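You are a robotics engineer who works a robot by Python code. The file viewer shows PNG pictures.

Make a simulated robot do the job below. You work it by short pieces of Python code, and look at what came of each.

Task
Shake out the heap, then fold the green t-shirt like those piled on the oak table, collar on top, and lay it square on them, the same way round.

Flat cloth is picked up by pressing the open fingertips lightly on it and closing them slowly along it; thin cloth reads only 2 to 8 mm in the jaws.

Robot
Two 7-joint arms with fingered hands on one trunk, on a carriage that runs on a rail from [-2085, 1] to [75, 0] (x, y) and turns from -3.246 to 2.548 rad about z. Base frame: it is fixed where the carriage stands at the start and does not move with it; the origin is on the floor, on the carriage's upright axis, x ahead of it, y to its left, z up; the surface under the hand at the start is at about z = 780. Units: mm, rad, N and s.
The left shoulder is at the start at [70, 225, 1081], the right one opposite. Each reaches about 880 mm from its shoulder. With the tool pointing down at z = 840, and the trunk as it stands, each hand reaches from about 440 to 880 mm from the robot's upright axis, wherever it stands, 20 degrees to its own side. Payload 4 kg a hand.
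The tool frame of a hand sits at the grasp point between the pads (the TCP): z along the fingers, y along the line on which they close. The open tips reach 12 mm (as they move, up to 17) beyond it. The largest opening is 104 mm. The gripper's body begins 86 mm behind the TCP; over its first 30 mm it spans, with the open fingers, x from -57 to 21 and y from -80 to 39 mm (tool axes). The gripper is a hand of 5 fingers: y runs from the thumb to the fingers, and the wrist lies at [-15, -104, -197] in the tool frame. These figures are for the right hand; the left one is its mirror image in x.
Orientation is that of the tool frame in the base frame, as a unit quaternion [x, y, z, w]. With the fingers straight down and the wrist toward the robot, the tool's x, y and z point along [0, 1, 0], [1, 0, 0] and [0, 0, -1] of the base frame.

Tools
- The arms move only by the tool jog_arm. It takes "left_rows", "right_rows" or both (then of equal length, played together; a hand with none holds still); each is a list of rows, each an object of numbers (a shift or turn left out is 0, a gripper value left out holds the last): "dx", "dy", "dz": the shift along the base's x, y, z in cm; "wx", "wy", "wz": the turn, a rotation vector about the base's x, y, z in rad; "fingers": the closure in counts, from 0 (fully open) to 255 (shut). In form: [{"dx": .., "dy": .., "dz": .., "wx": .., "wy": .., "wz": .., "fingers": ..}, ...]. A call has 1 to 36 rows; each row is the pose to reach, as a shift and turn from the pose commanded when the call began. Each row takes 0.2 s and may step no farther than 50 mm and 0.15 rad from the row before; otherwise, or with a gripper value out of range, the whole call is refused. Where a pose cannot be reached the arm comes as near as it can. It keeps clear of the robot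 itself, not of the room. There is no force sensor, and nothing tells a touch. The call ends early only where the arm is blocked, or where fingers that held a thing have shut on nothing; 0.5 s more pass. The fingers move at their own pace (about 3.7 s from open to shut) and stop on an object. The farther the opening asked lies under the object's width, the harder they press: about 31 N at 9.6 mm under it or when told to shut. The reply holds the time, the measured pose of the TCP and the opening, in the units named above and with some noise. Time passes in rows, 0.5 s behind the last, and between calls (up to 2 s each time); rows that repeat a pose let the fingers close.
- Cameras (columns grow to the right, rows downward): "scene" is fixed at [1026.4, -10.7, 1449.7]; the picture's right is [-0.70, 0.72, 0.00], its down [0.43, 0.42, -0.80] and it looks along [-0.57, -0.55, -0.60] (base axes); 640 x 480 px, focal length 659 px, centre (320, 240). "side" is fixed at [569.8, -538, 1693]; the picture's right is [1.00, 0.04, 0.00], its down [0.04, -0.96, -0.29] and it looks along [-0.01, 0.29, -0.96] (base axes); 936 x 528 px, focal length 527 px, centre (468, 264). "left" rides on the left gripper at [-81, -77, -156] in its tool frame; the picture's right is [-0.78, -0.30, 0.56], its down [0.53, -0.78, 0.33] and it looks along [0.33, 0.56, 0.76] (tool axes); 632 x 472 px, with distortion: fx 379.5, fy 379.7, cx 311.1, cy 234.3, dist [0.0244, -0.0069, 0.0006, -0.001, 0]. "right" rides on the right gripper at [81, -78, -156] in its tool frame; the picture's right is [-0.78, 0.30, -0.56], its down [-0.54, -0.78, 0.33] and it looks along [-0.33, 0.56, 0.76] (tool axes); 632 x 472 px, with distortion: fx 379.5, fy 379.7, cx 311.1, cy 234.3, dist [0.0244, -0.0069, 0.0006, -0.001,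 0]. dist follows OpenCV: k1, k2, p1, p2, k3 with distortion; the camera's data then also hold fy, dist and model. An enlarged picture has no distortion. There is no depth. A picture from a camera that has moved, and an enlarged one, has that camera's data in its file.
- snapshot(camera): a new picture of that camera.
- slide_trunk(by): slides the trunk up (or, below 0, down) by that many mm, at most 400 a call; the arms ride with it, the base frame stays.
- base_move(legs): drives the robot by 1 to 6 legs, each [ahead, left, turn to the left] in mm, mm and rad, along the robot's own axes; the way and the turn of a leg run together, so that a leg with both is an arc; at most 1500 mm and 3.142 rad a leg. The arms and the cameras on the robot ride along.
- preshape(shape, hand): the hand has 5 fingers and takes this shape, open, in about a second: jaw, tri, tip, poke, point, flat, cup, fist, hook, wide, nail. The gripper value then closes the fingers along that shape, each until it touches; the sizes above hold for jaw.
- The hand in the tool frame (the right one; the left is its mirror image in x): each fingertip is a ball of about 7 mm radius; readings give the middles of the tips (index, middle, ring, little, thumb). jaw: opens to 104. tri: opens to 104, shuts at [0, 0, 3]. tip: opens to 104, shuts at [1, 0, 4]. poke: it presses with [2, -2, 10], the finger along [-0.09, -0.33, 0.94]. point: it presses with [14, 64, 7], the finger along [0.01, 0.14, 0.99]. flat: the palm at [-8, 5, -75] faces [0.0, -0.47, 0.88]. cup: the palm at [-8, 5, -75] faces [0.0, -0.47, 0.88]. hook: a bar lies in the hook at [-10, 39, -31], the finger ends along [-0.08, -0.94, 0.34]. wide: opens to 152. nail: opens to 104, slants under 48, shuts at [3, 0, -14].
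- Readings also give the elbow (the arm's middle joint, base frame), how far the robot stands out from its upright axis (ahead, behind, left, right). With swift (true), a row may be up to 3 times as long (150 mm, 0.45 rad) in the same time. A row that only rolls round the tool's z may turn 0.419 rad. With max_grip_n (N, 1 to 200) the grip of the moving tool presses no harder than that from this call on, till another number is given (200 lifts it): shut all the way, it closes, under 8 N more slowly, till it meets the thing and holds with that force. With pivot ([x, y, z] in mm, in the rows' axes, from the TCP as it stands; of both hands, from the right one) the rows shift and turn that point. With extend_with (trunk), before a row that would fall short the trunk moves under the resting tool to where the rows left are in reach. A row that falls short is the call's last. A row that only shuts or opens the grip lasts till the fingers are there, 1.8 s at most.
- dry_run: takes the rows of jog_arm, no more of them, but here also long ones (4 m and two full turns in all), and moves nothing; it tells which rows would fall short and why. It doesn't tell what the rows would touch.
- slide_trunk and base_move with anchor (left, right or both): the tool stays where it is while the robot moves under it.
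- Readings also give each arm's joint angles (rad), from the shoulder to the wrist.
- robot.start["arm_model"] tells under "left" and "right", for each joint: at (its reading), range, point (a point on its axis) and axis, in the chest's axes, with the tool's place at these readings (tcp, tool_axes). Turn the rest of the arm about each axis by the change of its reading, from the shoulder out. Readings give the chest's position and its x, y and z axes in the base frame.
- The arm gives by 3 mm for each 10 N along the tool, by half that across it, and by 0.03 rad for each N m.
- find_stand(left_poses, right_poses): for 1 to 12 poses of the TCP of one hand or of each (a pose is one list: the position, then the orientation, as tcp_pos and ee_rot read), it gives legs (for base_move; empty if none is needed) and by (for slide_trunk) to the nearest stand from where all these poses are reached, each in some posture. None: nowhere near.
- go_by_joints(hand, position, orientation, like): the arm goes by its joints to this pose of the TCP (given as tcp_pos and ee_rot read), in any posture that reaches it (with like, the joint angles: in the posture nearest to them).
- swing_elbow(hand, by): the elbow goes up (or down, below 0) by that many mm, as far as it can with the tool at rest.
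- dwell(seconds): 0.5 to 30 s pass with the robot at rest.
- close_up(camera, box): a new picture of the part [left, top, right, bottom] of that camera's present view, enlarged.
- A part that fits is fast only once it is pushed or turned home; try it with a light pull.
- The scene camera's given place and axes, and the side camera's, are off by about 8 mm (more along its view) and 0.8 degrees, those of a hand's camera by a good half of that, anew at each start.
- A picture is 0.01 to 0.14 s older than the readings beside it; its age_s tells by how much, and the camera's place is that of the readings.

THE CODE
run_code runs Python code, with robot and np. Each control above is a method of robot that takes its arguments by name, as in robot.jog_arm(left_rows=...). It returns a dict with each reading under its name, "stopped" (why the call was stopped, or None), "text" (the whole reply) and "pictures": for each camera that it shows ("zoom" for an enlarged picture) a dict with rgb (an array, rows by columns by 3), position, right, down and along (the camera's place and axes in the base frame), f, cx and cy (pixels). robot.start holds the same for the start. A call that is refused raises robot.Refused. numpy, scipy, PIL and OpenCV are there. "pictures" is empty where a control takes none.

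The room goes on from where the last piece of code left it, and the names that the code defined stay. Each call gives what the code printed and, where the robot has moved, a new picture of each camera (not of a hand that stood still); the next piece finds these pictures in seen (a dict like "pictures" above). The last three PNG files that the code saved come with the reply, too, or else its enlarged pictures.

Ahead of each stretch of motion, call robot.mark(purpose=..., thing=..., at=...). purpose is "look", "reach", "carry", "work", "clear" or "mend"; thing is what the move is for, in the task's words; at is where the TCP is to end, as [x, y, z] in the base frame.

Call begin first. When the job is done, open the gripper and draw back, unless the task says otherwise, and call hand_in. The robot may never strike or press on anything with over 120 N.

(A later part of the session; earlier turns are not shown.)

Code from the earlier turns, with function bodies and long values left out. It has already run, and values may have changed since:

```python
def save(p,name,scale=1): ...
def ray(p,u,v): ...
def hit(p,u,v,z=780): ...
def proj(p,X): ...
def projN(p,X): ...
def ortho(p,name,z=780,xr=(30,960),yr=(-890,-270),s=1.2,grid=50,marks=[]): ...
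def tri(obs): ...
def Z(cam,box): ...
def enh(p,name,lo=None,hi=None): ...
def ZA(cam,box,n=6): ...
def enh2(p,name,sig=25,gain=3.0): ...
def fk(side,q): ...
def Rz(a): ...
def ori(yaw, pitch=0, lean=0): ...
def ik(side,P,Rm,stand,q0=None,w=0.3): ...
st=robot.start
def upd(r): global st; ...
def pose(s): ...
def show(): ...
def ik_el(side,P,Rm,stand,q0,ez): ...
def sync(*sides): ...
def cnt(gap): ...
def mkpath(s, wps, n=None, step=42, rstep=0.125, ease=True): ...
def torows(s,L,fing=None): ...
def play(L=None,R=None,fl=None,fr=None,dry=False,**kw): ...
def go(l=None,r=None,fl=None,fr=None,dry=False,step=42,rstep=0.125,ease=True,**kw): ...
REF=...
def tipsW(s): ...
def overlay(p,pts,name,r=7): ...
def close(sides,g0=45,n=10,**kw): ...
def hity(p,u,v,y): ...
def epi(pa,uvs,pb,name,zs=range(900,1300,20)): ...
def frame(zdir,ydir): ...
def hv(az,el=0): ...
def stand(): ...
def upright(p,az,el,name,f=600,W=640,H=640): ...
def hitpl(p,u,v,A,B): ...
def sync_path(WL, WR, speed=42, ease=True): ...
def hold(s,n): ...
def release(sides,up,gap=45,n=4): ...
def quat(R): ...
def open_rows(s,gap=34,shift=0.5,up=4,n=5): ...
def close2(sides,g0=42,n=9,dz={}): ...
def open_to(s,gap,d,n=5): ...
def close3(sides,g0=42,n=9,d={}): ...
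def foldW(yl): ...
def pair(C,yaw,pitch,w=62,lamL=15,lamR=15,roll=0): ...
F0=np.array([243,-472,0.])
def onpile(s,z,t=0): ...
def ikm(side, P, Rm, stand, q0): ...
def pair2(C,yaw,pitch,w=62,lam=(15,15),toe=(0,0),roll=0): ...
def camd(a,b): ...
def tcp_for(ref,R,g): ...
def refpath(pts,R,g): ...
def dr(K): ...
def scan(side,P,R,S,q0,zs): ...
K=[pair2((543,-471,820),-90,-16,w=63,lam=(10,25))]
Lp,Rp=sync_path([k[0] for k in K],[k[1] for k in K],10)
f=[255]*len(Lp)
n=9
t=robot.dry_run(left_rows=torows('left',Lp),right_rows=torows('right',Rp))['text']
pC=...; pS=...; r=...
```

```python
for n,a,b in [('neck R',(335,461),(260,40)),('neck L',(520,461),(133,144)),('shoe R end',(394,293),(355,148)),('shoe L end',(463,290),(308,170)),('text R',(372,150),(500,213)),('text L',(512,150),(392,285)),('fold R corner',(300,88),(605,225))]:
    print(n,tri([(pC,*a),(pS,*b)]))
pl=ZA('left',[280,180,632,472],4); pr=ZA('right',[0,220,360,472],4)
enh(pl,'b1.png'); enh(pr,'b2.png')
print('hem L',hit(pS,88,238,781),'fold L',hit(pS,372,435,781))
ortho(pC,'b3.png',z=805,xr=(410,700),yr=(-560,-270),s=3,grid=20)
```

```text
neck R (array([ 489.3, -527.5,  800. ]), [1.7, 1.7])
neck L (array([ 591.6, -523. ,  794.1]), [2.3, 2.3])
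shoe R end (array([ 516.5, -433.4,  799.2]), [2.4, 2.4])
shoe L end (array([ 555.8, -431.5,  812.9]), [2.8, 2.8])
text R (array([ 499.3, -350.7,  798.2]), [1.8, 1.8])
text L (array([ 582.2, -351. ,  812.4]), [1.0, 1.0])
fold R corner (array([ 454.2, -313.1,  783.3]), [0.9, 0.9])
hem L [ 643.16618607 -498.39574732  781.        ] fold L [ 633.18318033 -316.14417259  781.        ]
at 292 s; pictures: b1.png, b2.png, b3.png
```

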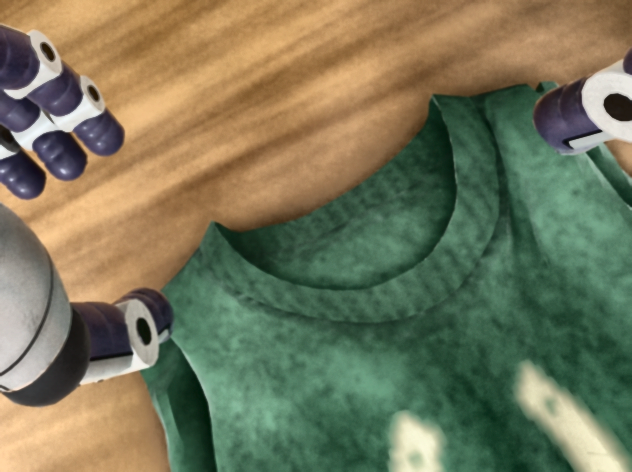

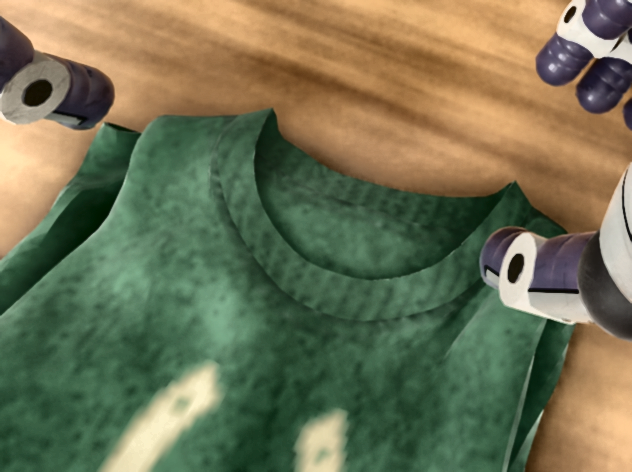

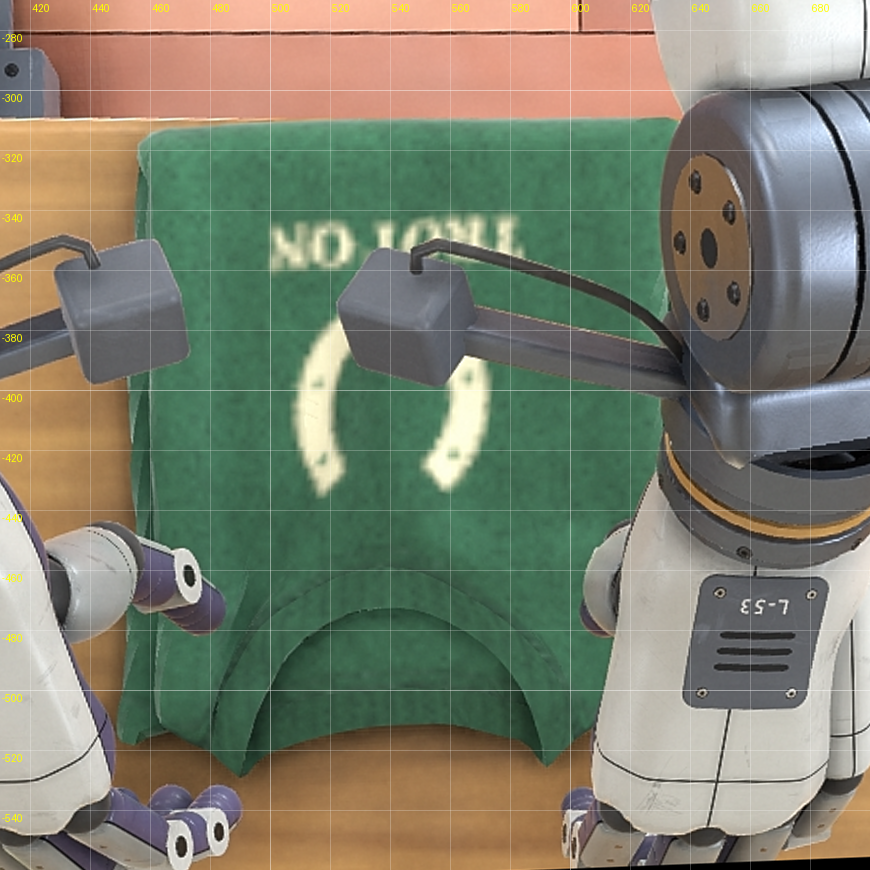

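```python
K=[pair2((544,-470,850),-90,2,w=82,lam=(11,14)),pair2((544,-462,812),-90,2.5,w=83,lam=(11,13))]
Lp,Rp=sync_path([k[0] for k in K],[k[1] for k in K],30)
for z in (801,795.5,794.5,794.5,806,835,868):
    A,B=pair2((544,-462+(z>830)*(z-830)*0.5,z),-90,2.5,w=82 if z<800 else 82.5,lam=(11,13)); Lp.append(A);Rp.append(B)
print(min(camd(a,b)[1] for a,b in zip(Lp,Rp)))
t=robot.dry_run(left_rows=torows('left',Lp),right_rows=torows('right',Rp))['text']; print(t.split('\n')[0])
if t.startswith('every row'):
    robot.mark(purpose='work',thing='green t-shirt (press the side creases)',at=[544,-462,795])
    r=play(Lp,Rp,cnt(46),cnt(46)); show()
    pC=ZA('side',[360,260,570,440],5); enh(pC,'b1.png')
    pS=ZA('scene',[230,270,460,450],5); enh(pS,'b2.png')
```

```text
70
every row is in reach
left at [ 626.8 -442.6  867.7] err [ 0.3  0.4 -0.3] rot err 0.004 gap 47.1
right at [ 461.4 -442.2  868.3] err [-0.1  0.8  0.3] rot err 0.004 gap 45.9
t 295.3
left_tcp_pos [626.8, -442.6, 867.7]
left_ee_rot [0.995, -0.003, -0.095, 0.02]
left_finger_gap 47.1
left_joint angles [0.953, 0.686, -0.974, 1.19, 1.431, -0.92, -0.271]
left_elbow [597.0, -21.0, 1071.0]
right_tcp_pos [461.4, -442.2, 868.3]
right_ee_rot [0.993, 0.002, 0.114, 0.02]
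right_finger_gap 45.9
right_joint angles [0.993, 0.01, -1.36, 1.412, 0.244, -1.655, 1.895]
right_elbow [93.0, -413.0, 1038.0]
robot x, y, heading [74.5, -1.8, -0.997]
chest position [75.5, 0.1, 1220.3]
at 295 s; pictures: scene, right, left, side, b1.png, b2.png
```

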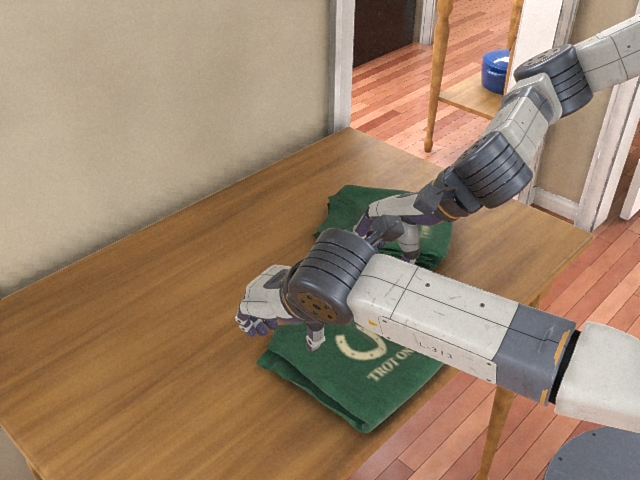

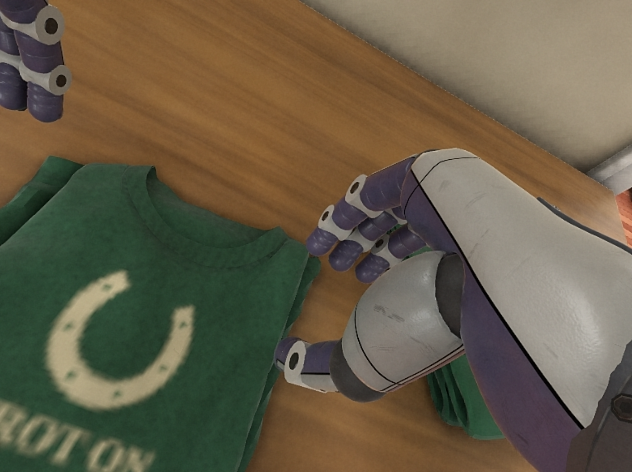

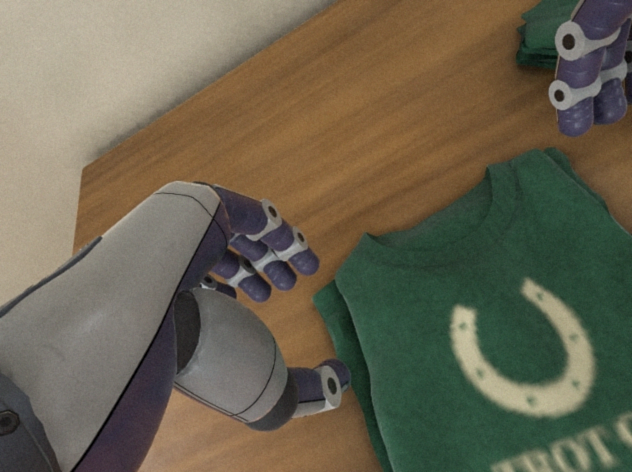

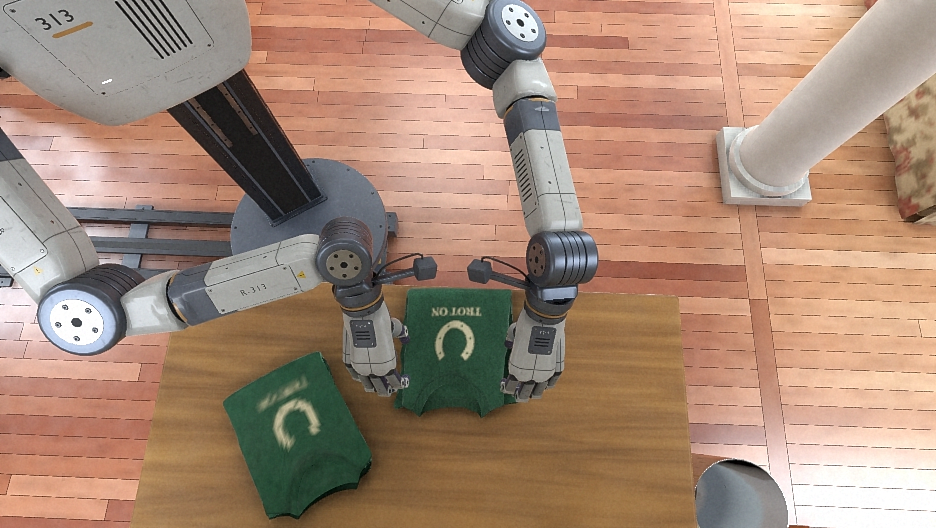

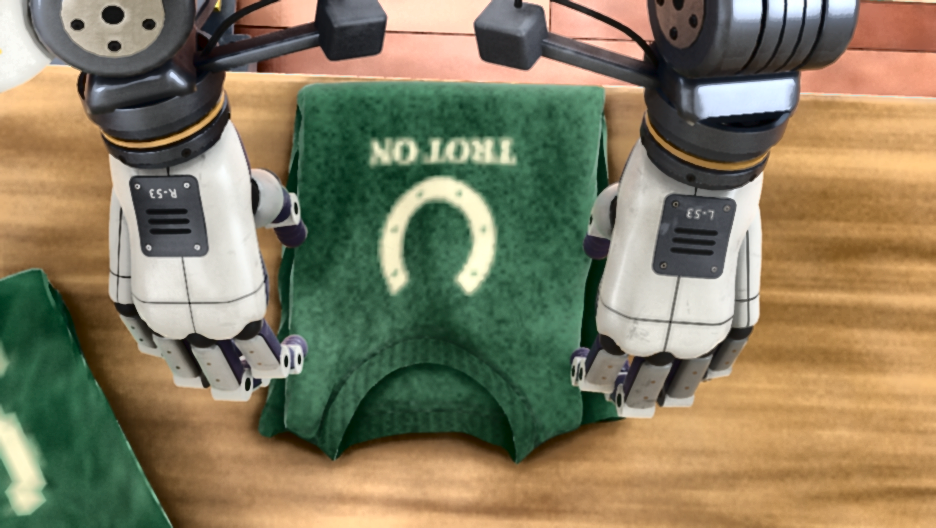

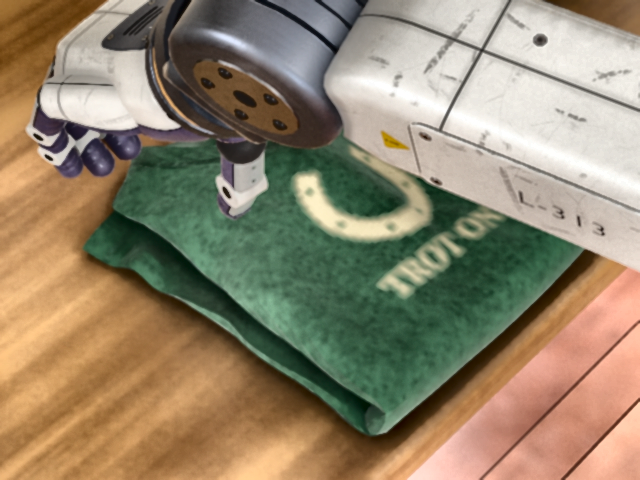

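```python
robot.mark(purpose='reach',thing='green t-shirt (fold end)',at=[540,-305,790])
upd(robot.base_move(legs=[[0,0,np.radians(-39)-st['robot x, y, heading'][2]]])); sync(); show()
RLp=ori(-97,55); RRp=ori(-62,55); gL,gR=84,90
WL=[((660,-285,855),ori(-88,32,-4)),(tcp_for((600,-337,832),RLp,gL),RLp)]
WR=[((515,-295,860),ori(-66,32,5)),(tcp_for((480,-337,832),RRp,gR),RRp)]
Lp,Rp=sync_path(WL,WR,38); print(len(Lp),min(camd(a,b)[1] for a,b in zip(Lp,Rp)))
# thumb and finger clearance along the way
for i,(a,b) in enumerate(zip(Lp,Rp)):
    g=min(90,46+5.6*(i+1))
    print([np.round(p+R@np.array([0,s*(g/2+7.5),3.7])).astype(int).tolist() for p,R in (a,b) for s in (-1,1)])
t=robot.dry_run(left_rows=torows('left',Lp+refpath([(600,-337,790),(600,-299,790)],RLp,gL)),right_rows=torows('right',Rp+refpath([(480,-337,790),(480,-297,790)],RRp,gR)))['text']; print(t.split('\n')[0])
```

```text
t 296.9
left_tcp_pos [735.2, -252.7, 867.7]
left_ee_rot [0.984, 0.151, -0.091, 0.036]
left_finger_gap 47.1
left_joint angles [0.949, 0.686, -0.97, 1.19, 1.435, -0.918, -0.272]
left_elbow [578.0, 140.0, 1070.0]
right_tcp_pos [578.1, -304.0, 868.0]
right_ee_rot [0.981, 0.157, 0.114, 0.003]
right_finger_gap 45.9
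right_joint angles [0.993, 0.009, -1.361, 1.408, 0.246, -1.656, 1.892]
right_elbow [219.0, -388.0, 1038.0]
robot x, y, heading [78.4, 1.1, -0.685]
chest position [75.0, -0.7, 1220.4]
10 65
[[718, -225, 861], [737, -288, 867], [563, -270, 861], [583, -333, 867]]
[[704, -229, 856], [721, -298, 870], [549, -265, 857], [573, -332, 871]]
[[691, -234, 849], [705, -307, 872], [536, -262, 851], [561, -332, 874]]
[[678, -239, 841], [688, -315, 874], [522, -261, 844], [550, -332, 877]]
[[665, -245, 832], [670, -322, 876], [508, -261, 837], [538, -332, 880]]
[[652, -251, 821], [653, -329, 876], [494, -262, 827], [526, -332, 881]]
[[638, -259, 803], [636, -334, 869], [480, -266, 807], [512, -334, 873]]
[[624, -267, 778], [619, -337, 856], [467, -272, 779], [498, -336, 857]]
[[613, -275, 759], [607, -338, 842], [457, -280, 758], [486, -336, 841]]
[[607, -279, 748], [600, -339, 834], [452, -284, 746], [480, -337, 832]]
every row is in reach
at 297 s; pictures: scene, right, left, side
```

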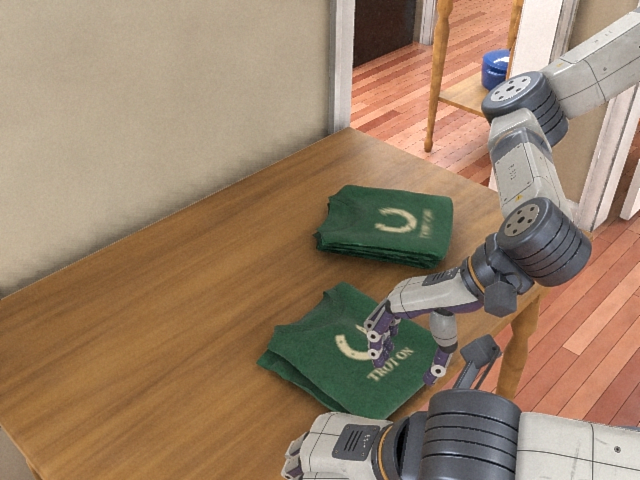

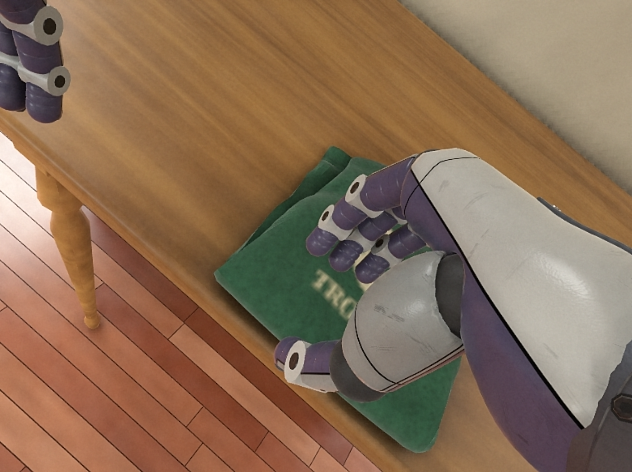

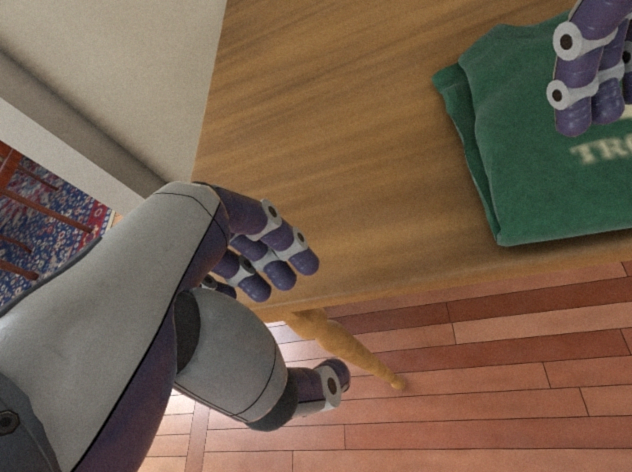

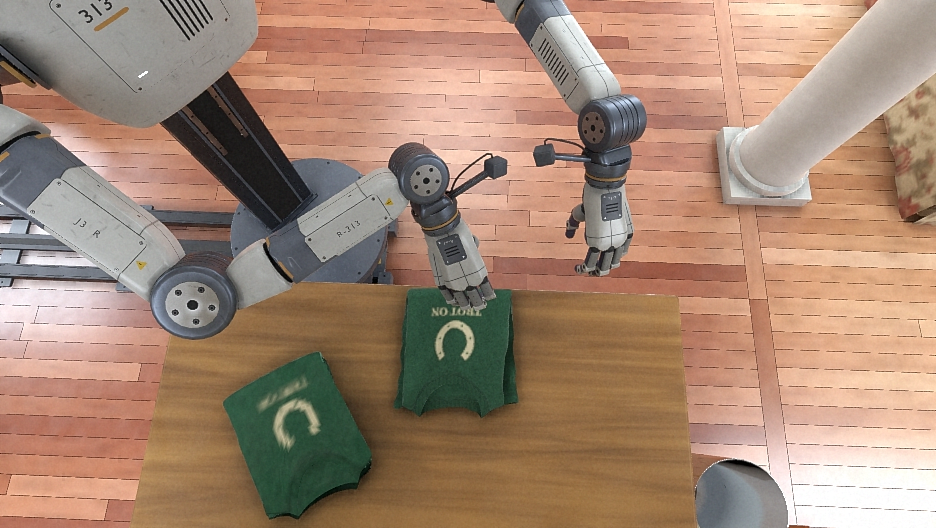

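```python
pA=ZA('side',[200,270,540,528],6); REF['both']=pA
ortho(pA,'b1.png',z=805,xr=(140,680),yr=(-700,-280),s=2,grid=20,marks=[F0,onpile(211,0),onpile(0,0,89),onpile(0,0,-89),onpile(211,0,51),onpile(211,0,-51)])
KL=[(tcp_for((600,-293,793),RLp,0),RLp)]; KR=[(tcp_for((480,-291,793),RRp,0),RRp)]
K=[pair2((545,-310,880),-88,55,w=61,lam=(0,0),toe=(9,26)),pair2((560,-370,980),-75,55,w=61,lam=(5,5),toe=(10,16)),pair2((575,-420,1040),-50,55,w=61,lam=(14,14),toe=(4,4))]
t=robot.dry_run(left_rows=torows('left',Lp+refpath([(600,-337,790),(600,-299,790)],RLp,gL)+KL+[k[0] for k in K]),right_rows=torows('right',Rp+refpath([(480,-337,790),(480,-297,790)],RRp,gR)+KR+[k[1] for k in K]))['text']; print(t.split('\n')[0]); print([camd(*k) for k in K])
```

```text
every row is in reach
[(72, 72), (71, 71), (66, 66)]
at 297 s; pictures: scene, side, b1.png
```

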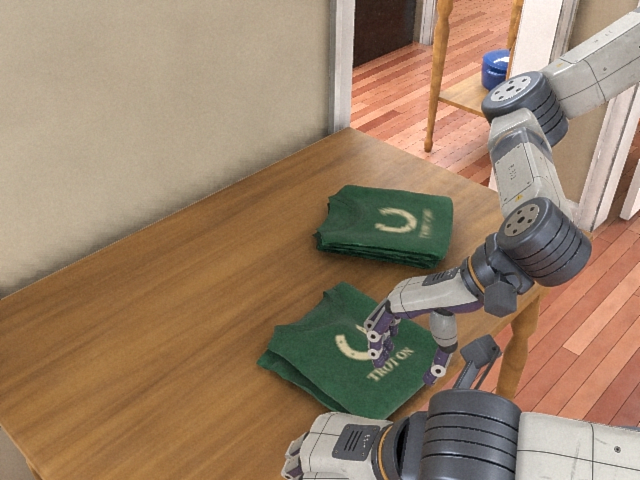

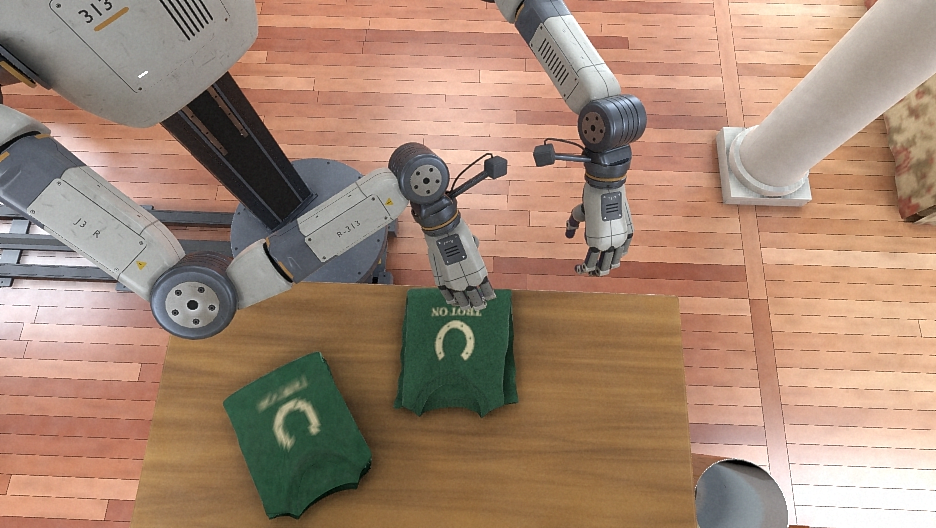

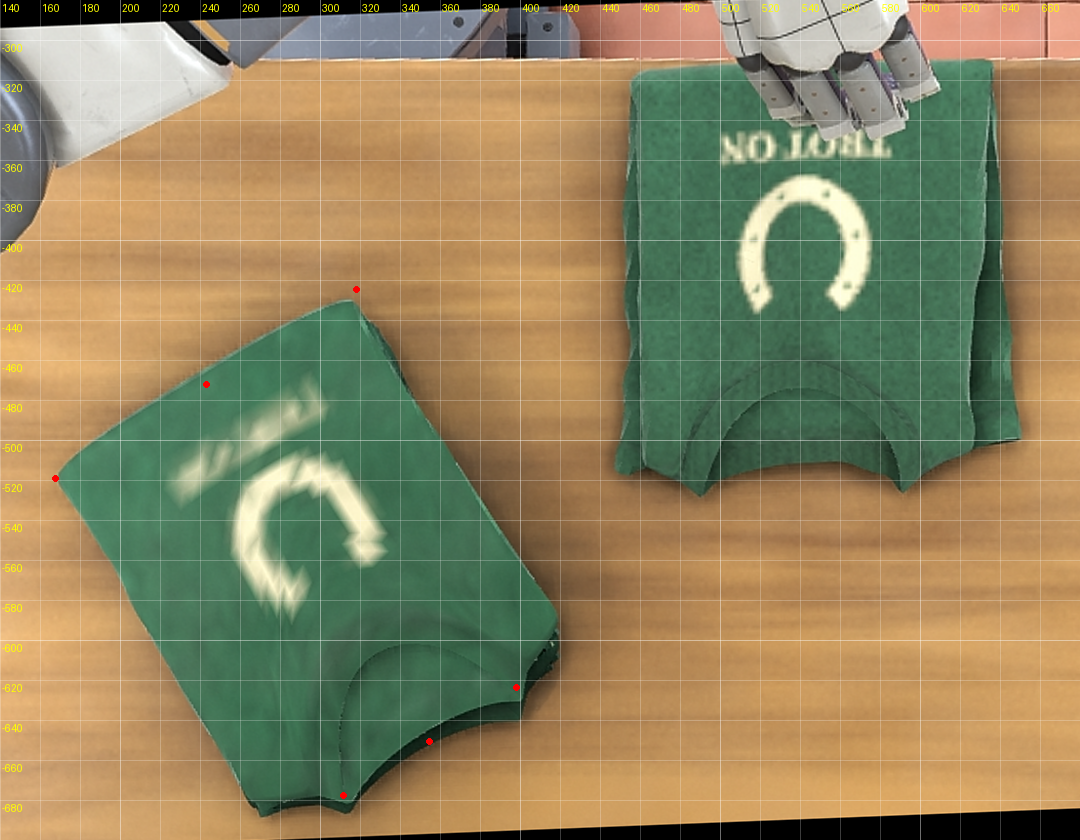

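```python
r=play(Lp,Rp,cnt(gL),cnt(gR)); show()
print(tipsW('left').round(1)); print(tipsW('right').round(1))
pC=ZA('side',[370,250,560,350],4)
ortho(pC,'b1.png',z=800,xr=(410,680),yr=(-380,-250),s=4,grid=20)
```

```text
left at [ 604.4 -305.1  793.6] err [0.6 0.7 0. ] rot err 0.001 gap 82.5
right at [ 464.8 -306.8  790.6] err [ 0.4  0.9 -0.5] rot err 0.003 gap 89.7
t 299.3
left_tcp_pos [604.4, -305.1, 793.6]
left_ee_rot [0.885, -0.054, -0.028, 0.461]
left_finger_gap 82.5
left_joint angles [0.326, 0.316, -0.328, 1.07, 2.222, -0.918, -1.918]
left_elbow [430.0, 129.0, 918.0]
right_tcp_pos [464.8, -306.8, 790.6]
right_ee_rot [0.861, 0.213, 0.112, 0.448]
right_finger_gap 89.7
right_joint angles [0.733, -0.007, -1.915, 1.299, -0.634, -2.012, 2.028]
right_elbow [172.0, -343.0, 963.0]
robot x, y, heading [78.5, 1.1, -0.685]
chest position [75.3, -0.0, 1220.2]
[[ 594.2 -335.6  831.6]
 [ 612.1 -337.3  830.8]
 [ 629.4 -337.9  834. ]
 [ 644.6 -325.   840.7]
 [ 607.4 -279.1  751.4]]
[[ 485.2 -334.1  831.2]
 [ 471.1 -341.2  830.6]
 [ 454.2 -347.4  833.8]
 [ 434.5 -340.1  840.7]
 [ 451.3 -281.7  745.2]]
at 299 s; pictures: scene, right, left, side, b1.png
```

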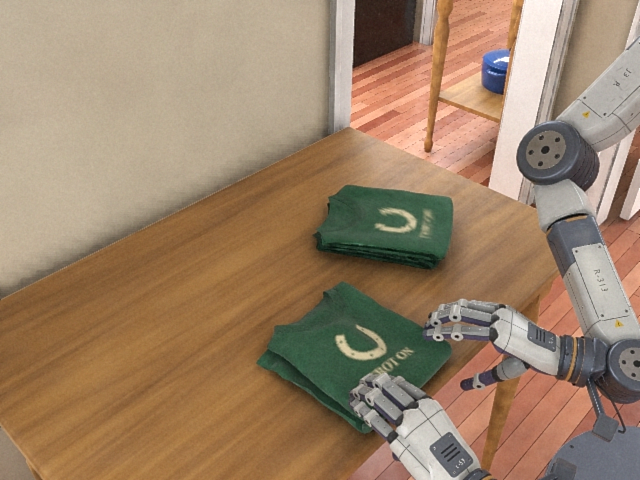

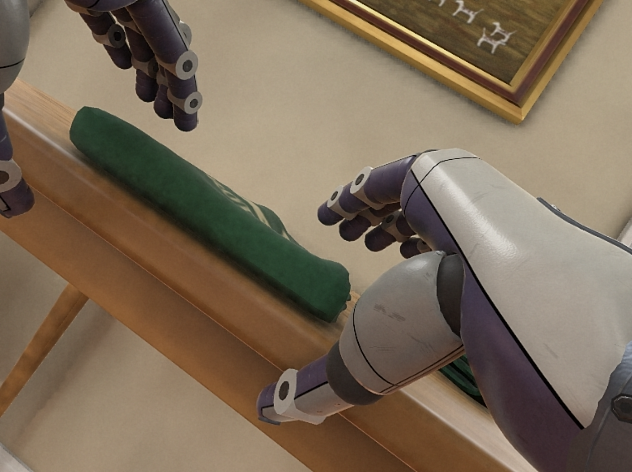

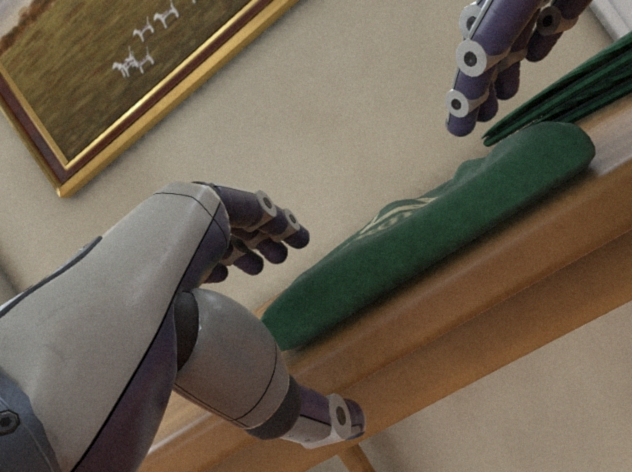

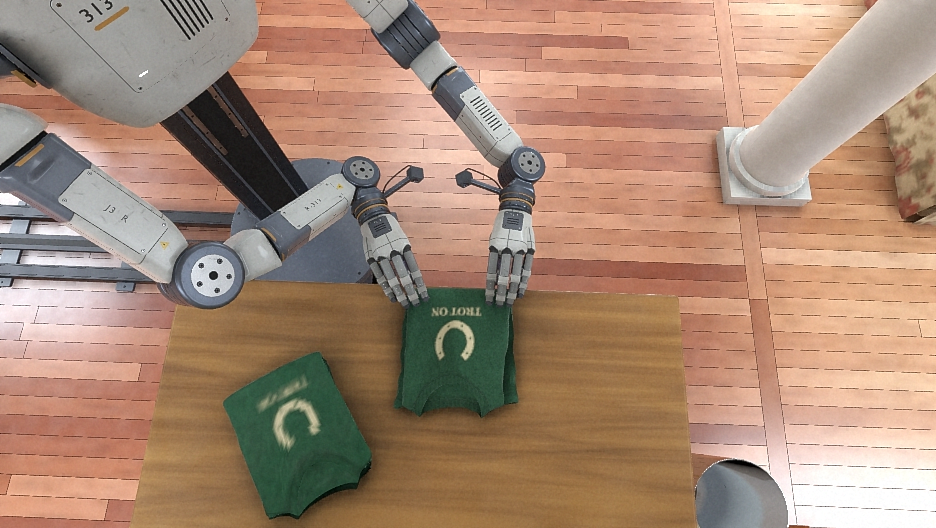

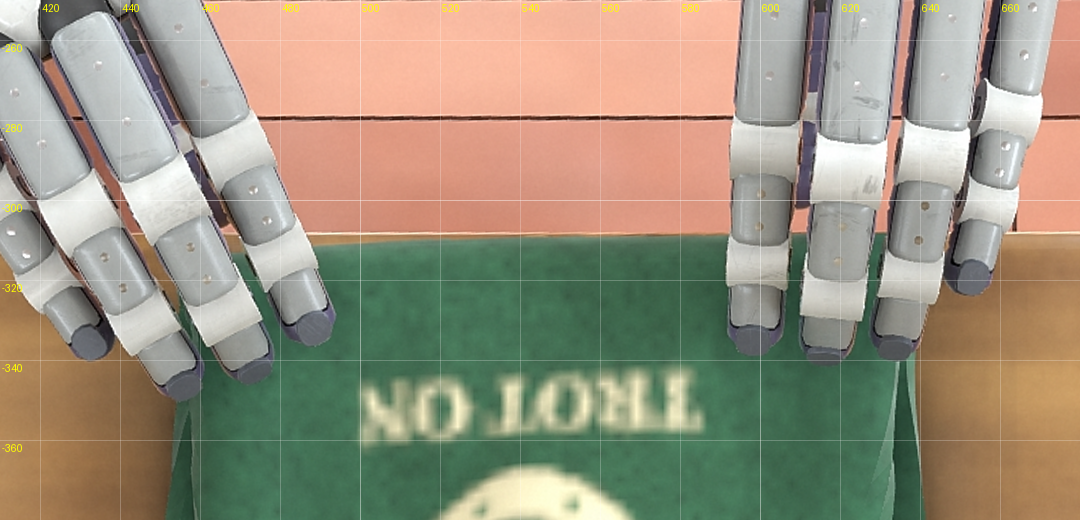

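```python
robot.mark(purpose='work',thing='green t-shirt (slide the fold end over the table edge)',at=[540,-275,752])
aL=np.array([599,-337,789.5]); aR=np.array([481,-338,789.5]); bL=np.array([599,-300,789.5]); bR=np.array([481,-298,789.5])
ts=[0.12,0.32,0.54,0.76,0.92,1.0]
Lp=refpath([aL+[0,0,24],aL+[0,0,10],aL+[0,0,3],aL]+[aL+(bL-aL)*t for t in ts],RLp,gL)
Rp=refpath([aR+[0,0,24],aR+[0,0,10],aR+[0,0,3],aR]+[aR+(bR-aR)*t for t in ts],RRp,gR)
t=robot.dry_run(left_rows=torows('left',Lp),right_rows=torows('right',Rp))['text']; print(t.split('\n')[0])
if t.startswith('every row'):
    r=play(Lp,Rp,cnt(gL),cnt(gR))
    print(tipsW('left').round(1)); print(tipsW('right').round(1)); print(st['right_joint angles'],st['right_elbow'])
    pC=ZA('side',[360,240,570,430],4)
    ortho(pC,'b2.png',z=795,xr=(410,690),yr=(-520,-240),s=3,grid=20)
```

```text
every row is in reach
left at [ 603.2 -268.3  754.9] err [0.4 0.5 3.8] rot err 0.011 gap 82.8
right at [ 465.5 -267.9  751. ] err [0.1 0.8 2.4] rot err 0.009 gap 90.0
[[ 593.  -298.4  793.2]
 [ 610.9 -300.1  792.4]
 [ 627.  -298.9  796. ]
 [ 643.3 -287.6  802.2]
 [ 606.2 -242.7  712.4]]
[[ 485.7 -295.   791.9]
 [ 470.9 -303.2  792.2]
 [ 454.7 -308.2  794.4]
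 [ 434.9 -300.9  801.1]
 [ 452.3 -243.1  705.4]]
[0.428, -0.096, -1.602, 1.063, -1.047, -1.813, 1.963] [128.0, -266.0, 914.0]
at 304 s; pictures: scene, right, left, side, b2.png
```

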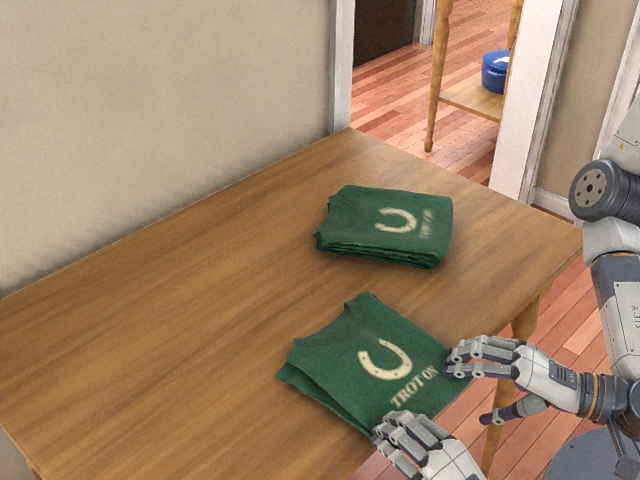

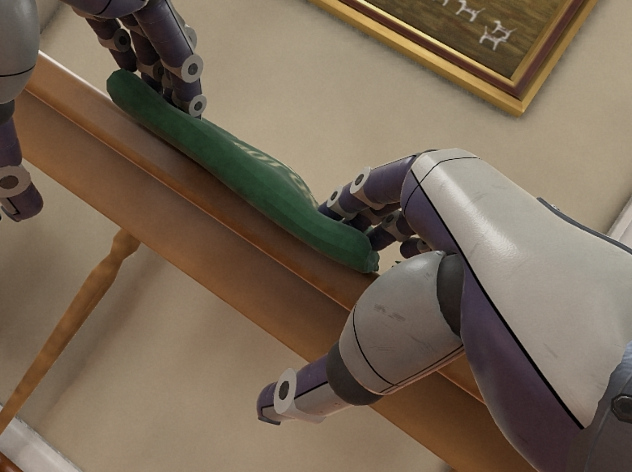

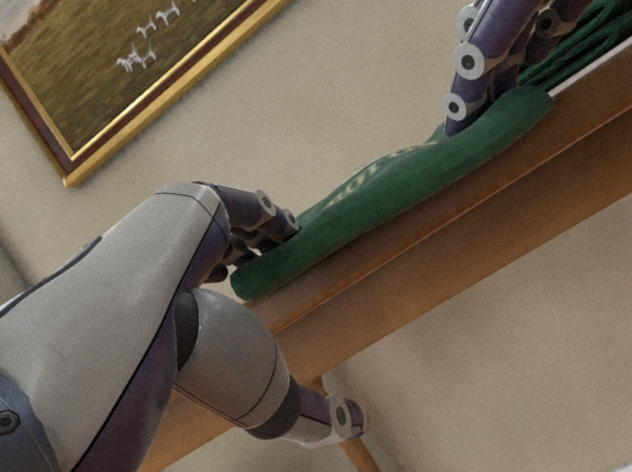

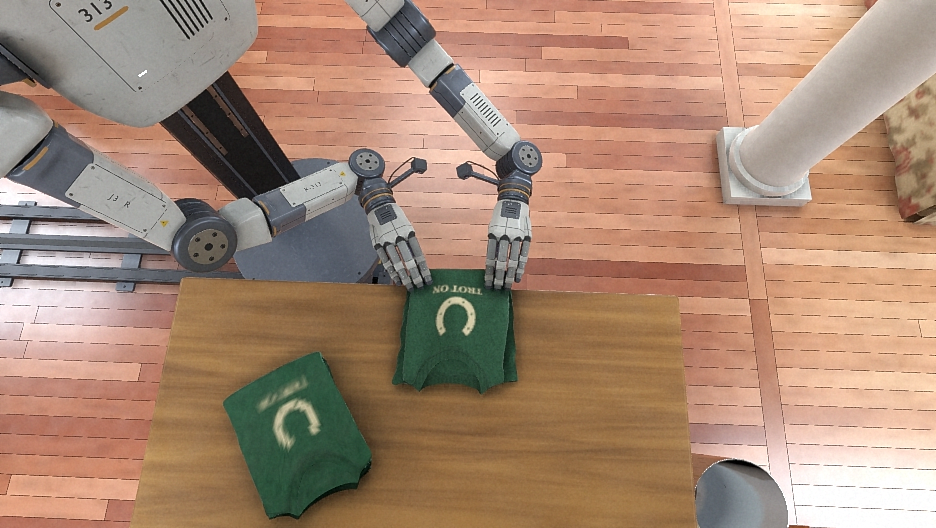

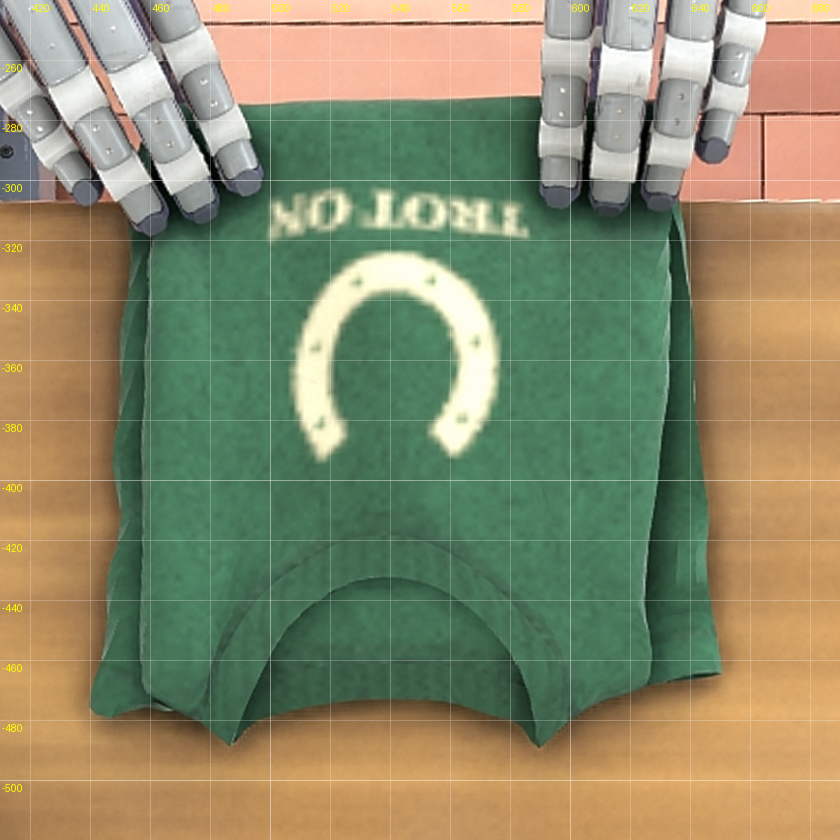

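```python
robot.mark(purpose='reach',thing='green t-shirt (pinch the fold end)',at=[540,-288,790])
n=18; Lp=[];Rp=[];fL=[];fR=[]
for i in range(1,n+3):
    t=min(1,i/n); e=np.clip((t-0.72)/0.28,0,1); a=min(1,i/3)
    d=np.array([0,2*a+4*e,1.0*a+3*e])
    Lp.append((tcp_for(bL+d+[0,1*a,0],RLp,gL*(1-t)),RLp)); fL.append(cnt(gL*(1-t)))
    Rp.append((tcp_for(bR+d,RRp,gR*(1-t)),RRp)); fR.append(cnt(gR*(1-t)))
t=robot.dry_run(left_rows=torows('left',Lp),right_rows=torows('right',Rp))['text']; print(t.split('\n')[0])
if t.startswith('every row'):
    r=play(Lp,Rp,fL,fR)
    print(tipsW('left').round(1)); print(tipsW('right').round(1))
    pC=ZA('side',[360,240,570,430],4)
    ortho(pC,'b2.png',z=795,xr=(410,690),yr=(-520,-240),s=3,grid=20)
```

```text
every row is in reach
left at [ 599.7 -285.   791.1] err [-0.2  0.7  1.6] rot err 0.003 gap 9.3
right at [ 477.9 -284.8  791.3] err [0.3 0.7 1.8] rot err 0.006 gap 2.7
[[ 591.  -296.9  798.2]
 [ 608.2 -303.2  812.6]
 [ 625.4 -298.9  803.7]
 [ 641.8 -289.9  812.7]
 [ 601.6 -285.1  788.8]]
[[ 487.6 -292.   798.2]
 [ 473.1 -297.3  796.9]
 [ 454.9 -301.   794.3]
 [ 437.9 -298.6  801.5]
 [ 478.2 -281.5  784.1]]
at 308 s; pictures: scene, right, left, side, b2.png
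```

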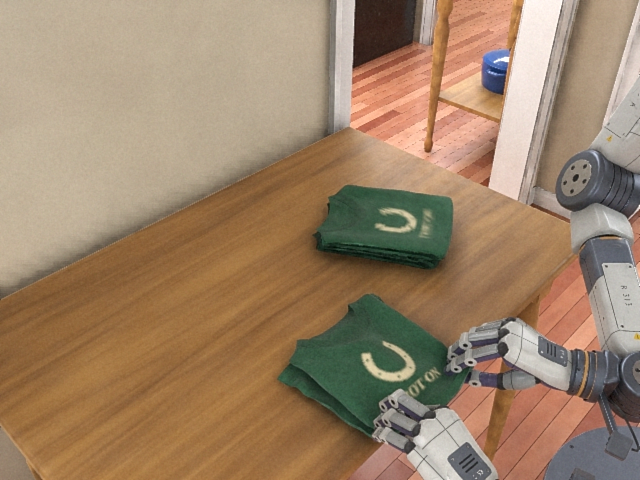

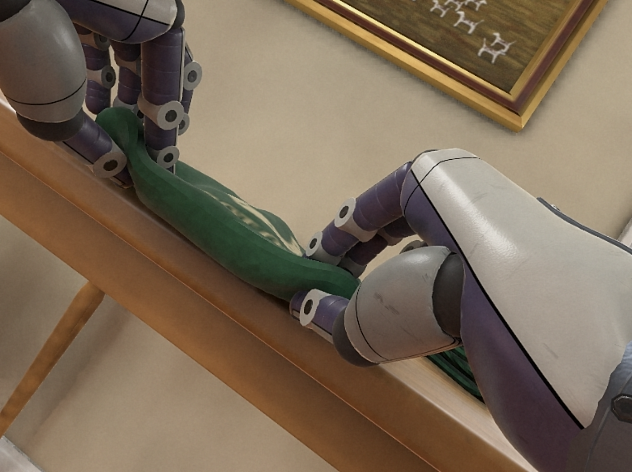

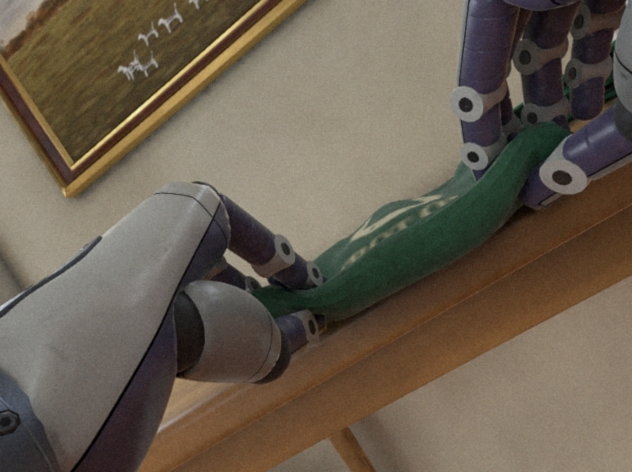

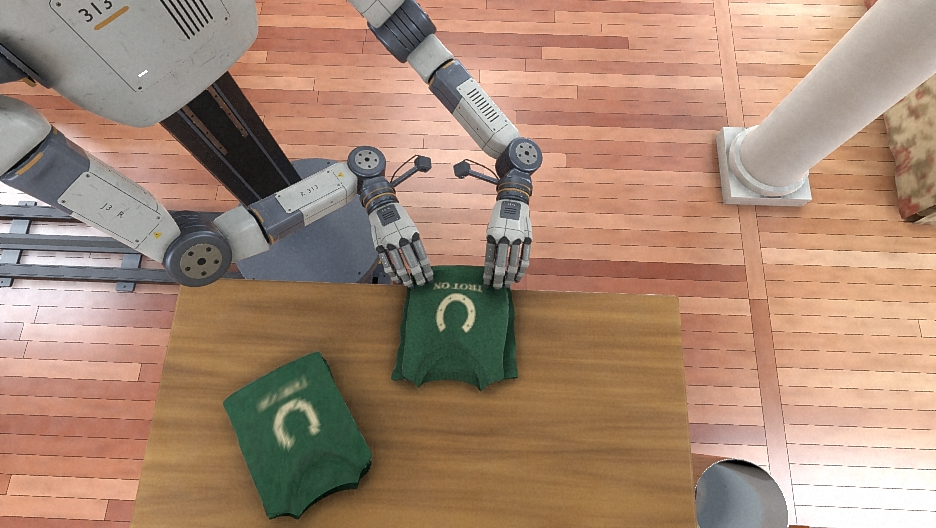

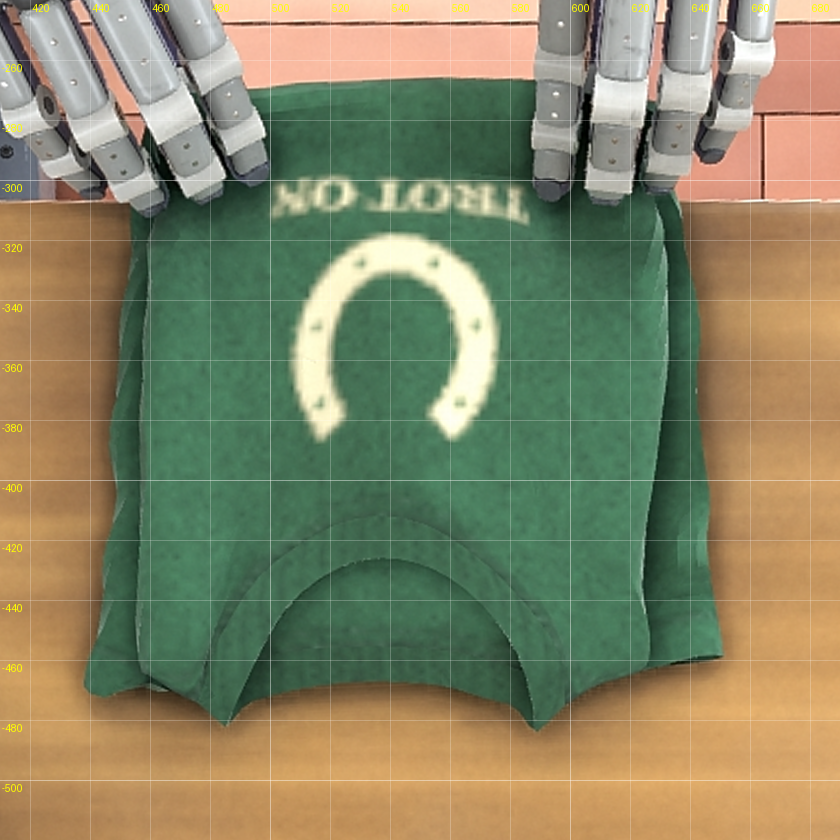

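```python
K=[pair2((540,-295,840),-90,55,w=61,lam=(0,0),toe=(7,28)),
   pair2((545,-335,915),-88,55,w=61,lam=(2,3),toe=(7,24)),
   pair2((560,-380,985),-80,56,w=61,lam=(6,8),toe=(7,17)),
   pair2((595,-420,1030),-58,58,w=61,lam=(12,12),toe=(6,8)),
   pair2((618,-444,1040),-39,58,w=61,lam=(14,14),toe=(5,5))]
Lp,Rp=sync_path([k[0] for k in K],[k[1] for k in K],[22,28,30,30,28]); print(len(Lp),min(camd(a,b)[1] for a,b in zip(Lp,Rp)))
t=robot.dry_run(left_rows=torows('left',Lp),right_rows=torows('right',Rp))['text']; print(t.split('\n')[0])
S=stand(); ql,qr=st['left_joint angles'],st['right_joint angles']
for A,B in K:
    a=ik('left',*A,S,ql); b=ik('right',*B,S,qr); ql,qr=a[0],b[0]; print('L',*a,'R',*b)
S=(-50,-58,1220)
for C,p in [(onpile(150,1000),58),(onpile(90,950),58),(onpile(40,880),58),(onpile(18,828),58),(onpile(-40,850),58)]:
    A,B=pair2(C,-58,p,w=61,lam=(14,14),toe=(5,5))
    a=ik('left',*A,S,ql); b=ik('right',*B,S,qr); ql,qr=a[0],b[0]; print('B L',*a,'R',*b)
```

```text
16 73
every row is in reach
L [ 0.28  0.39 -0.33  1.28  2.18 -0.84 -1.76] 0.0 [432. 159. 922.] R [ 0.52  0.02 -1.52  1.42 -1.05 -1.84  1.69] 0.0 [ 126. -316.  925.]
L [ 0.4   0.44 -0.43  1.42  2.1  -0.69 -1.5 ] 0.0 [464. 148. 940.] R [ 0.62  0.13 -1.45  1.66 -0.99 -1.84  1.55] 0.0 [ 125. -363.  945.]
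L [ 0.54  0.47 -0.54  1.49  2.   -0.49 -1.23] 0.0 [497. 133. 965.] R [ 0.73  0.27 -1.35  1.84 -0.87 -1.71  1.5 ] 0.0 [ 116. -417.  976.]
L [ 0.42  0.14 -0.21  1.64  1.07 -0.49 -0.62] 0.0 [420.  66. 921.] R [ 0.86  0.48 -1.28  1.86 -0.68 -1.26  1.61] 0.0 [  83. -479. 1023.]
L [ 0.35 -0.29  0.02  1.71  0.46 -0.5  -0.55] 0.0 [310. -28. 921.] R [ 0.95  0.61 -1.25  1.71 -0.64 -0.73  1.8 ] 0.0 [  58. -509. 1058.]
B L [ 0.32 -0.21 -0.04  1.62  0.56 -0.37 -0.58] 0.0 [181. -83. 911.] R [ 0.88  0.58 -1.25  1.63 -0.78 -0.7   1.9 ] 0.0 [-226. -466. 1038.]
B L [ 0.11 -0.14 -0.13  1.74  0.63 -0.26 -0.59] 0.0 [166. -15. 888.] R [ 0.74  0.63 -1.28  1.74 -0.95 -0.8   1.97] 0.0 [-256. -443. 1012.]
B L [-0.03  0.03 -0.28  1.7   0.68  0.   -0.53] 0.0 [187.  54. 880.] R [ 0.6   0.63 -1.35  1.71 -1.18 -0.89  2.13] 0.0 [-272. -417.  987.]
B L [-0.05  0.13 -0.39  1.6   0.68  0.2  -0.45] 0.0 [208.  78. 881.] R [ 0.54  0.59 -1.4   1.6  -1.32 -0.94  2.26] 0.0 [-270. -401.  971.]
B L [-0.24  0.11 -0.35  1.81  0.65  0.14 -0.51] 0.0 [171. 127. 886.] R [ 0.47  0.68 -1.42  1.82 -1.31 -1.02  2.13] 0.0 [-304. -391.  974.]
at 308 s; pictures: scene, side
```

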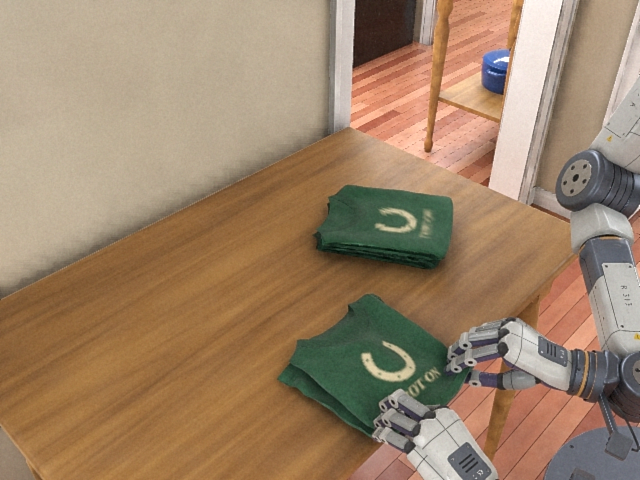

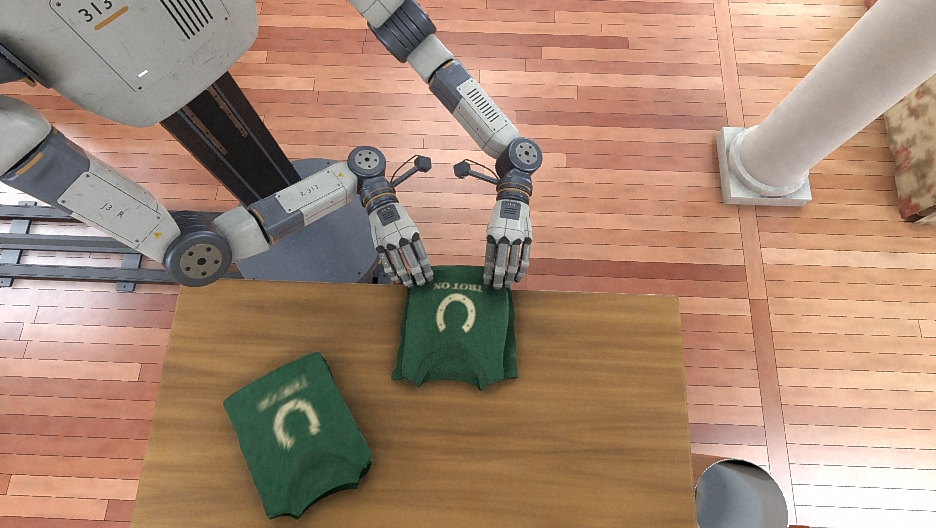

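```python
robot.mark(purpose='carry',thing='green t-shirt',at=[322,-599,1040])
r=play(Lp,Rp,255,255); show()
pS=ZA('scene',[150,150,450,400],4); enh(pS,'b2.png')
pC=ZA('side',[390,310,620,490],4); enh(pC,'b1.png')
```

```text
left at [ 656.8 -395.9 1039.6] err [ 0.4  0.7 -0.4] rot err 0.004 gap 4.5
right at [ 580.5 -489.5 1041.1] err [0.9 1.9 1.1] rot err 0.003 gap 2.7
t 312.3
left_tcp_pos [656.8, -395.9, 1039.6]
left_ee_rot [0.821, 0.286, 0.09, 0.486]
left_finger_gap 4.5
left_joint angles [1.038, 0.632, -1.37, 1.717, 2.499, 0.798, -1.251]
left_elbow [582.0, 115.0, 1078.0]
right_tcp_pos [580.5, -489.5, 1041.1]
right_ee_rot [0.738, 0.46, 0.321, 0.375]
right_finger_gap 2.7
right_joint angles [0.86, 0.576, -1.119, 1.71, -0.628, -0.677, 1.689]
right_elbow [56.0, -495.0, 1034.0]
robot x, y, heading [78.5, 1.1, -0.685]
chest position [75.7, 0.1, 1220.0]
at 313 s; pictures: scene, right, left, side, b2.png, b1.png
```

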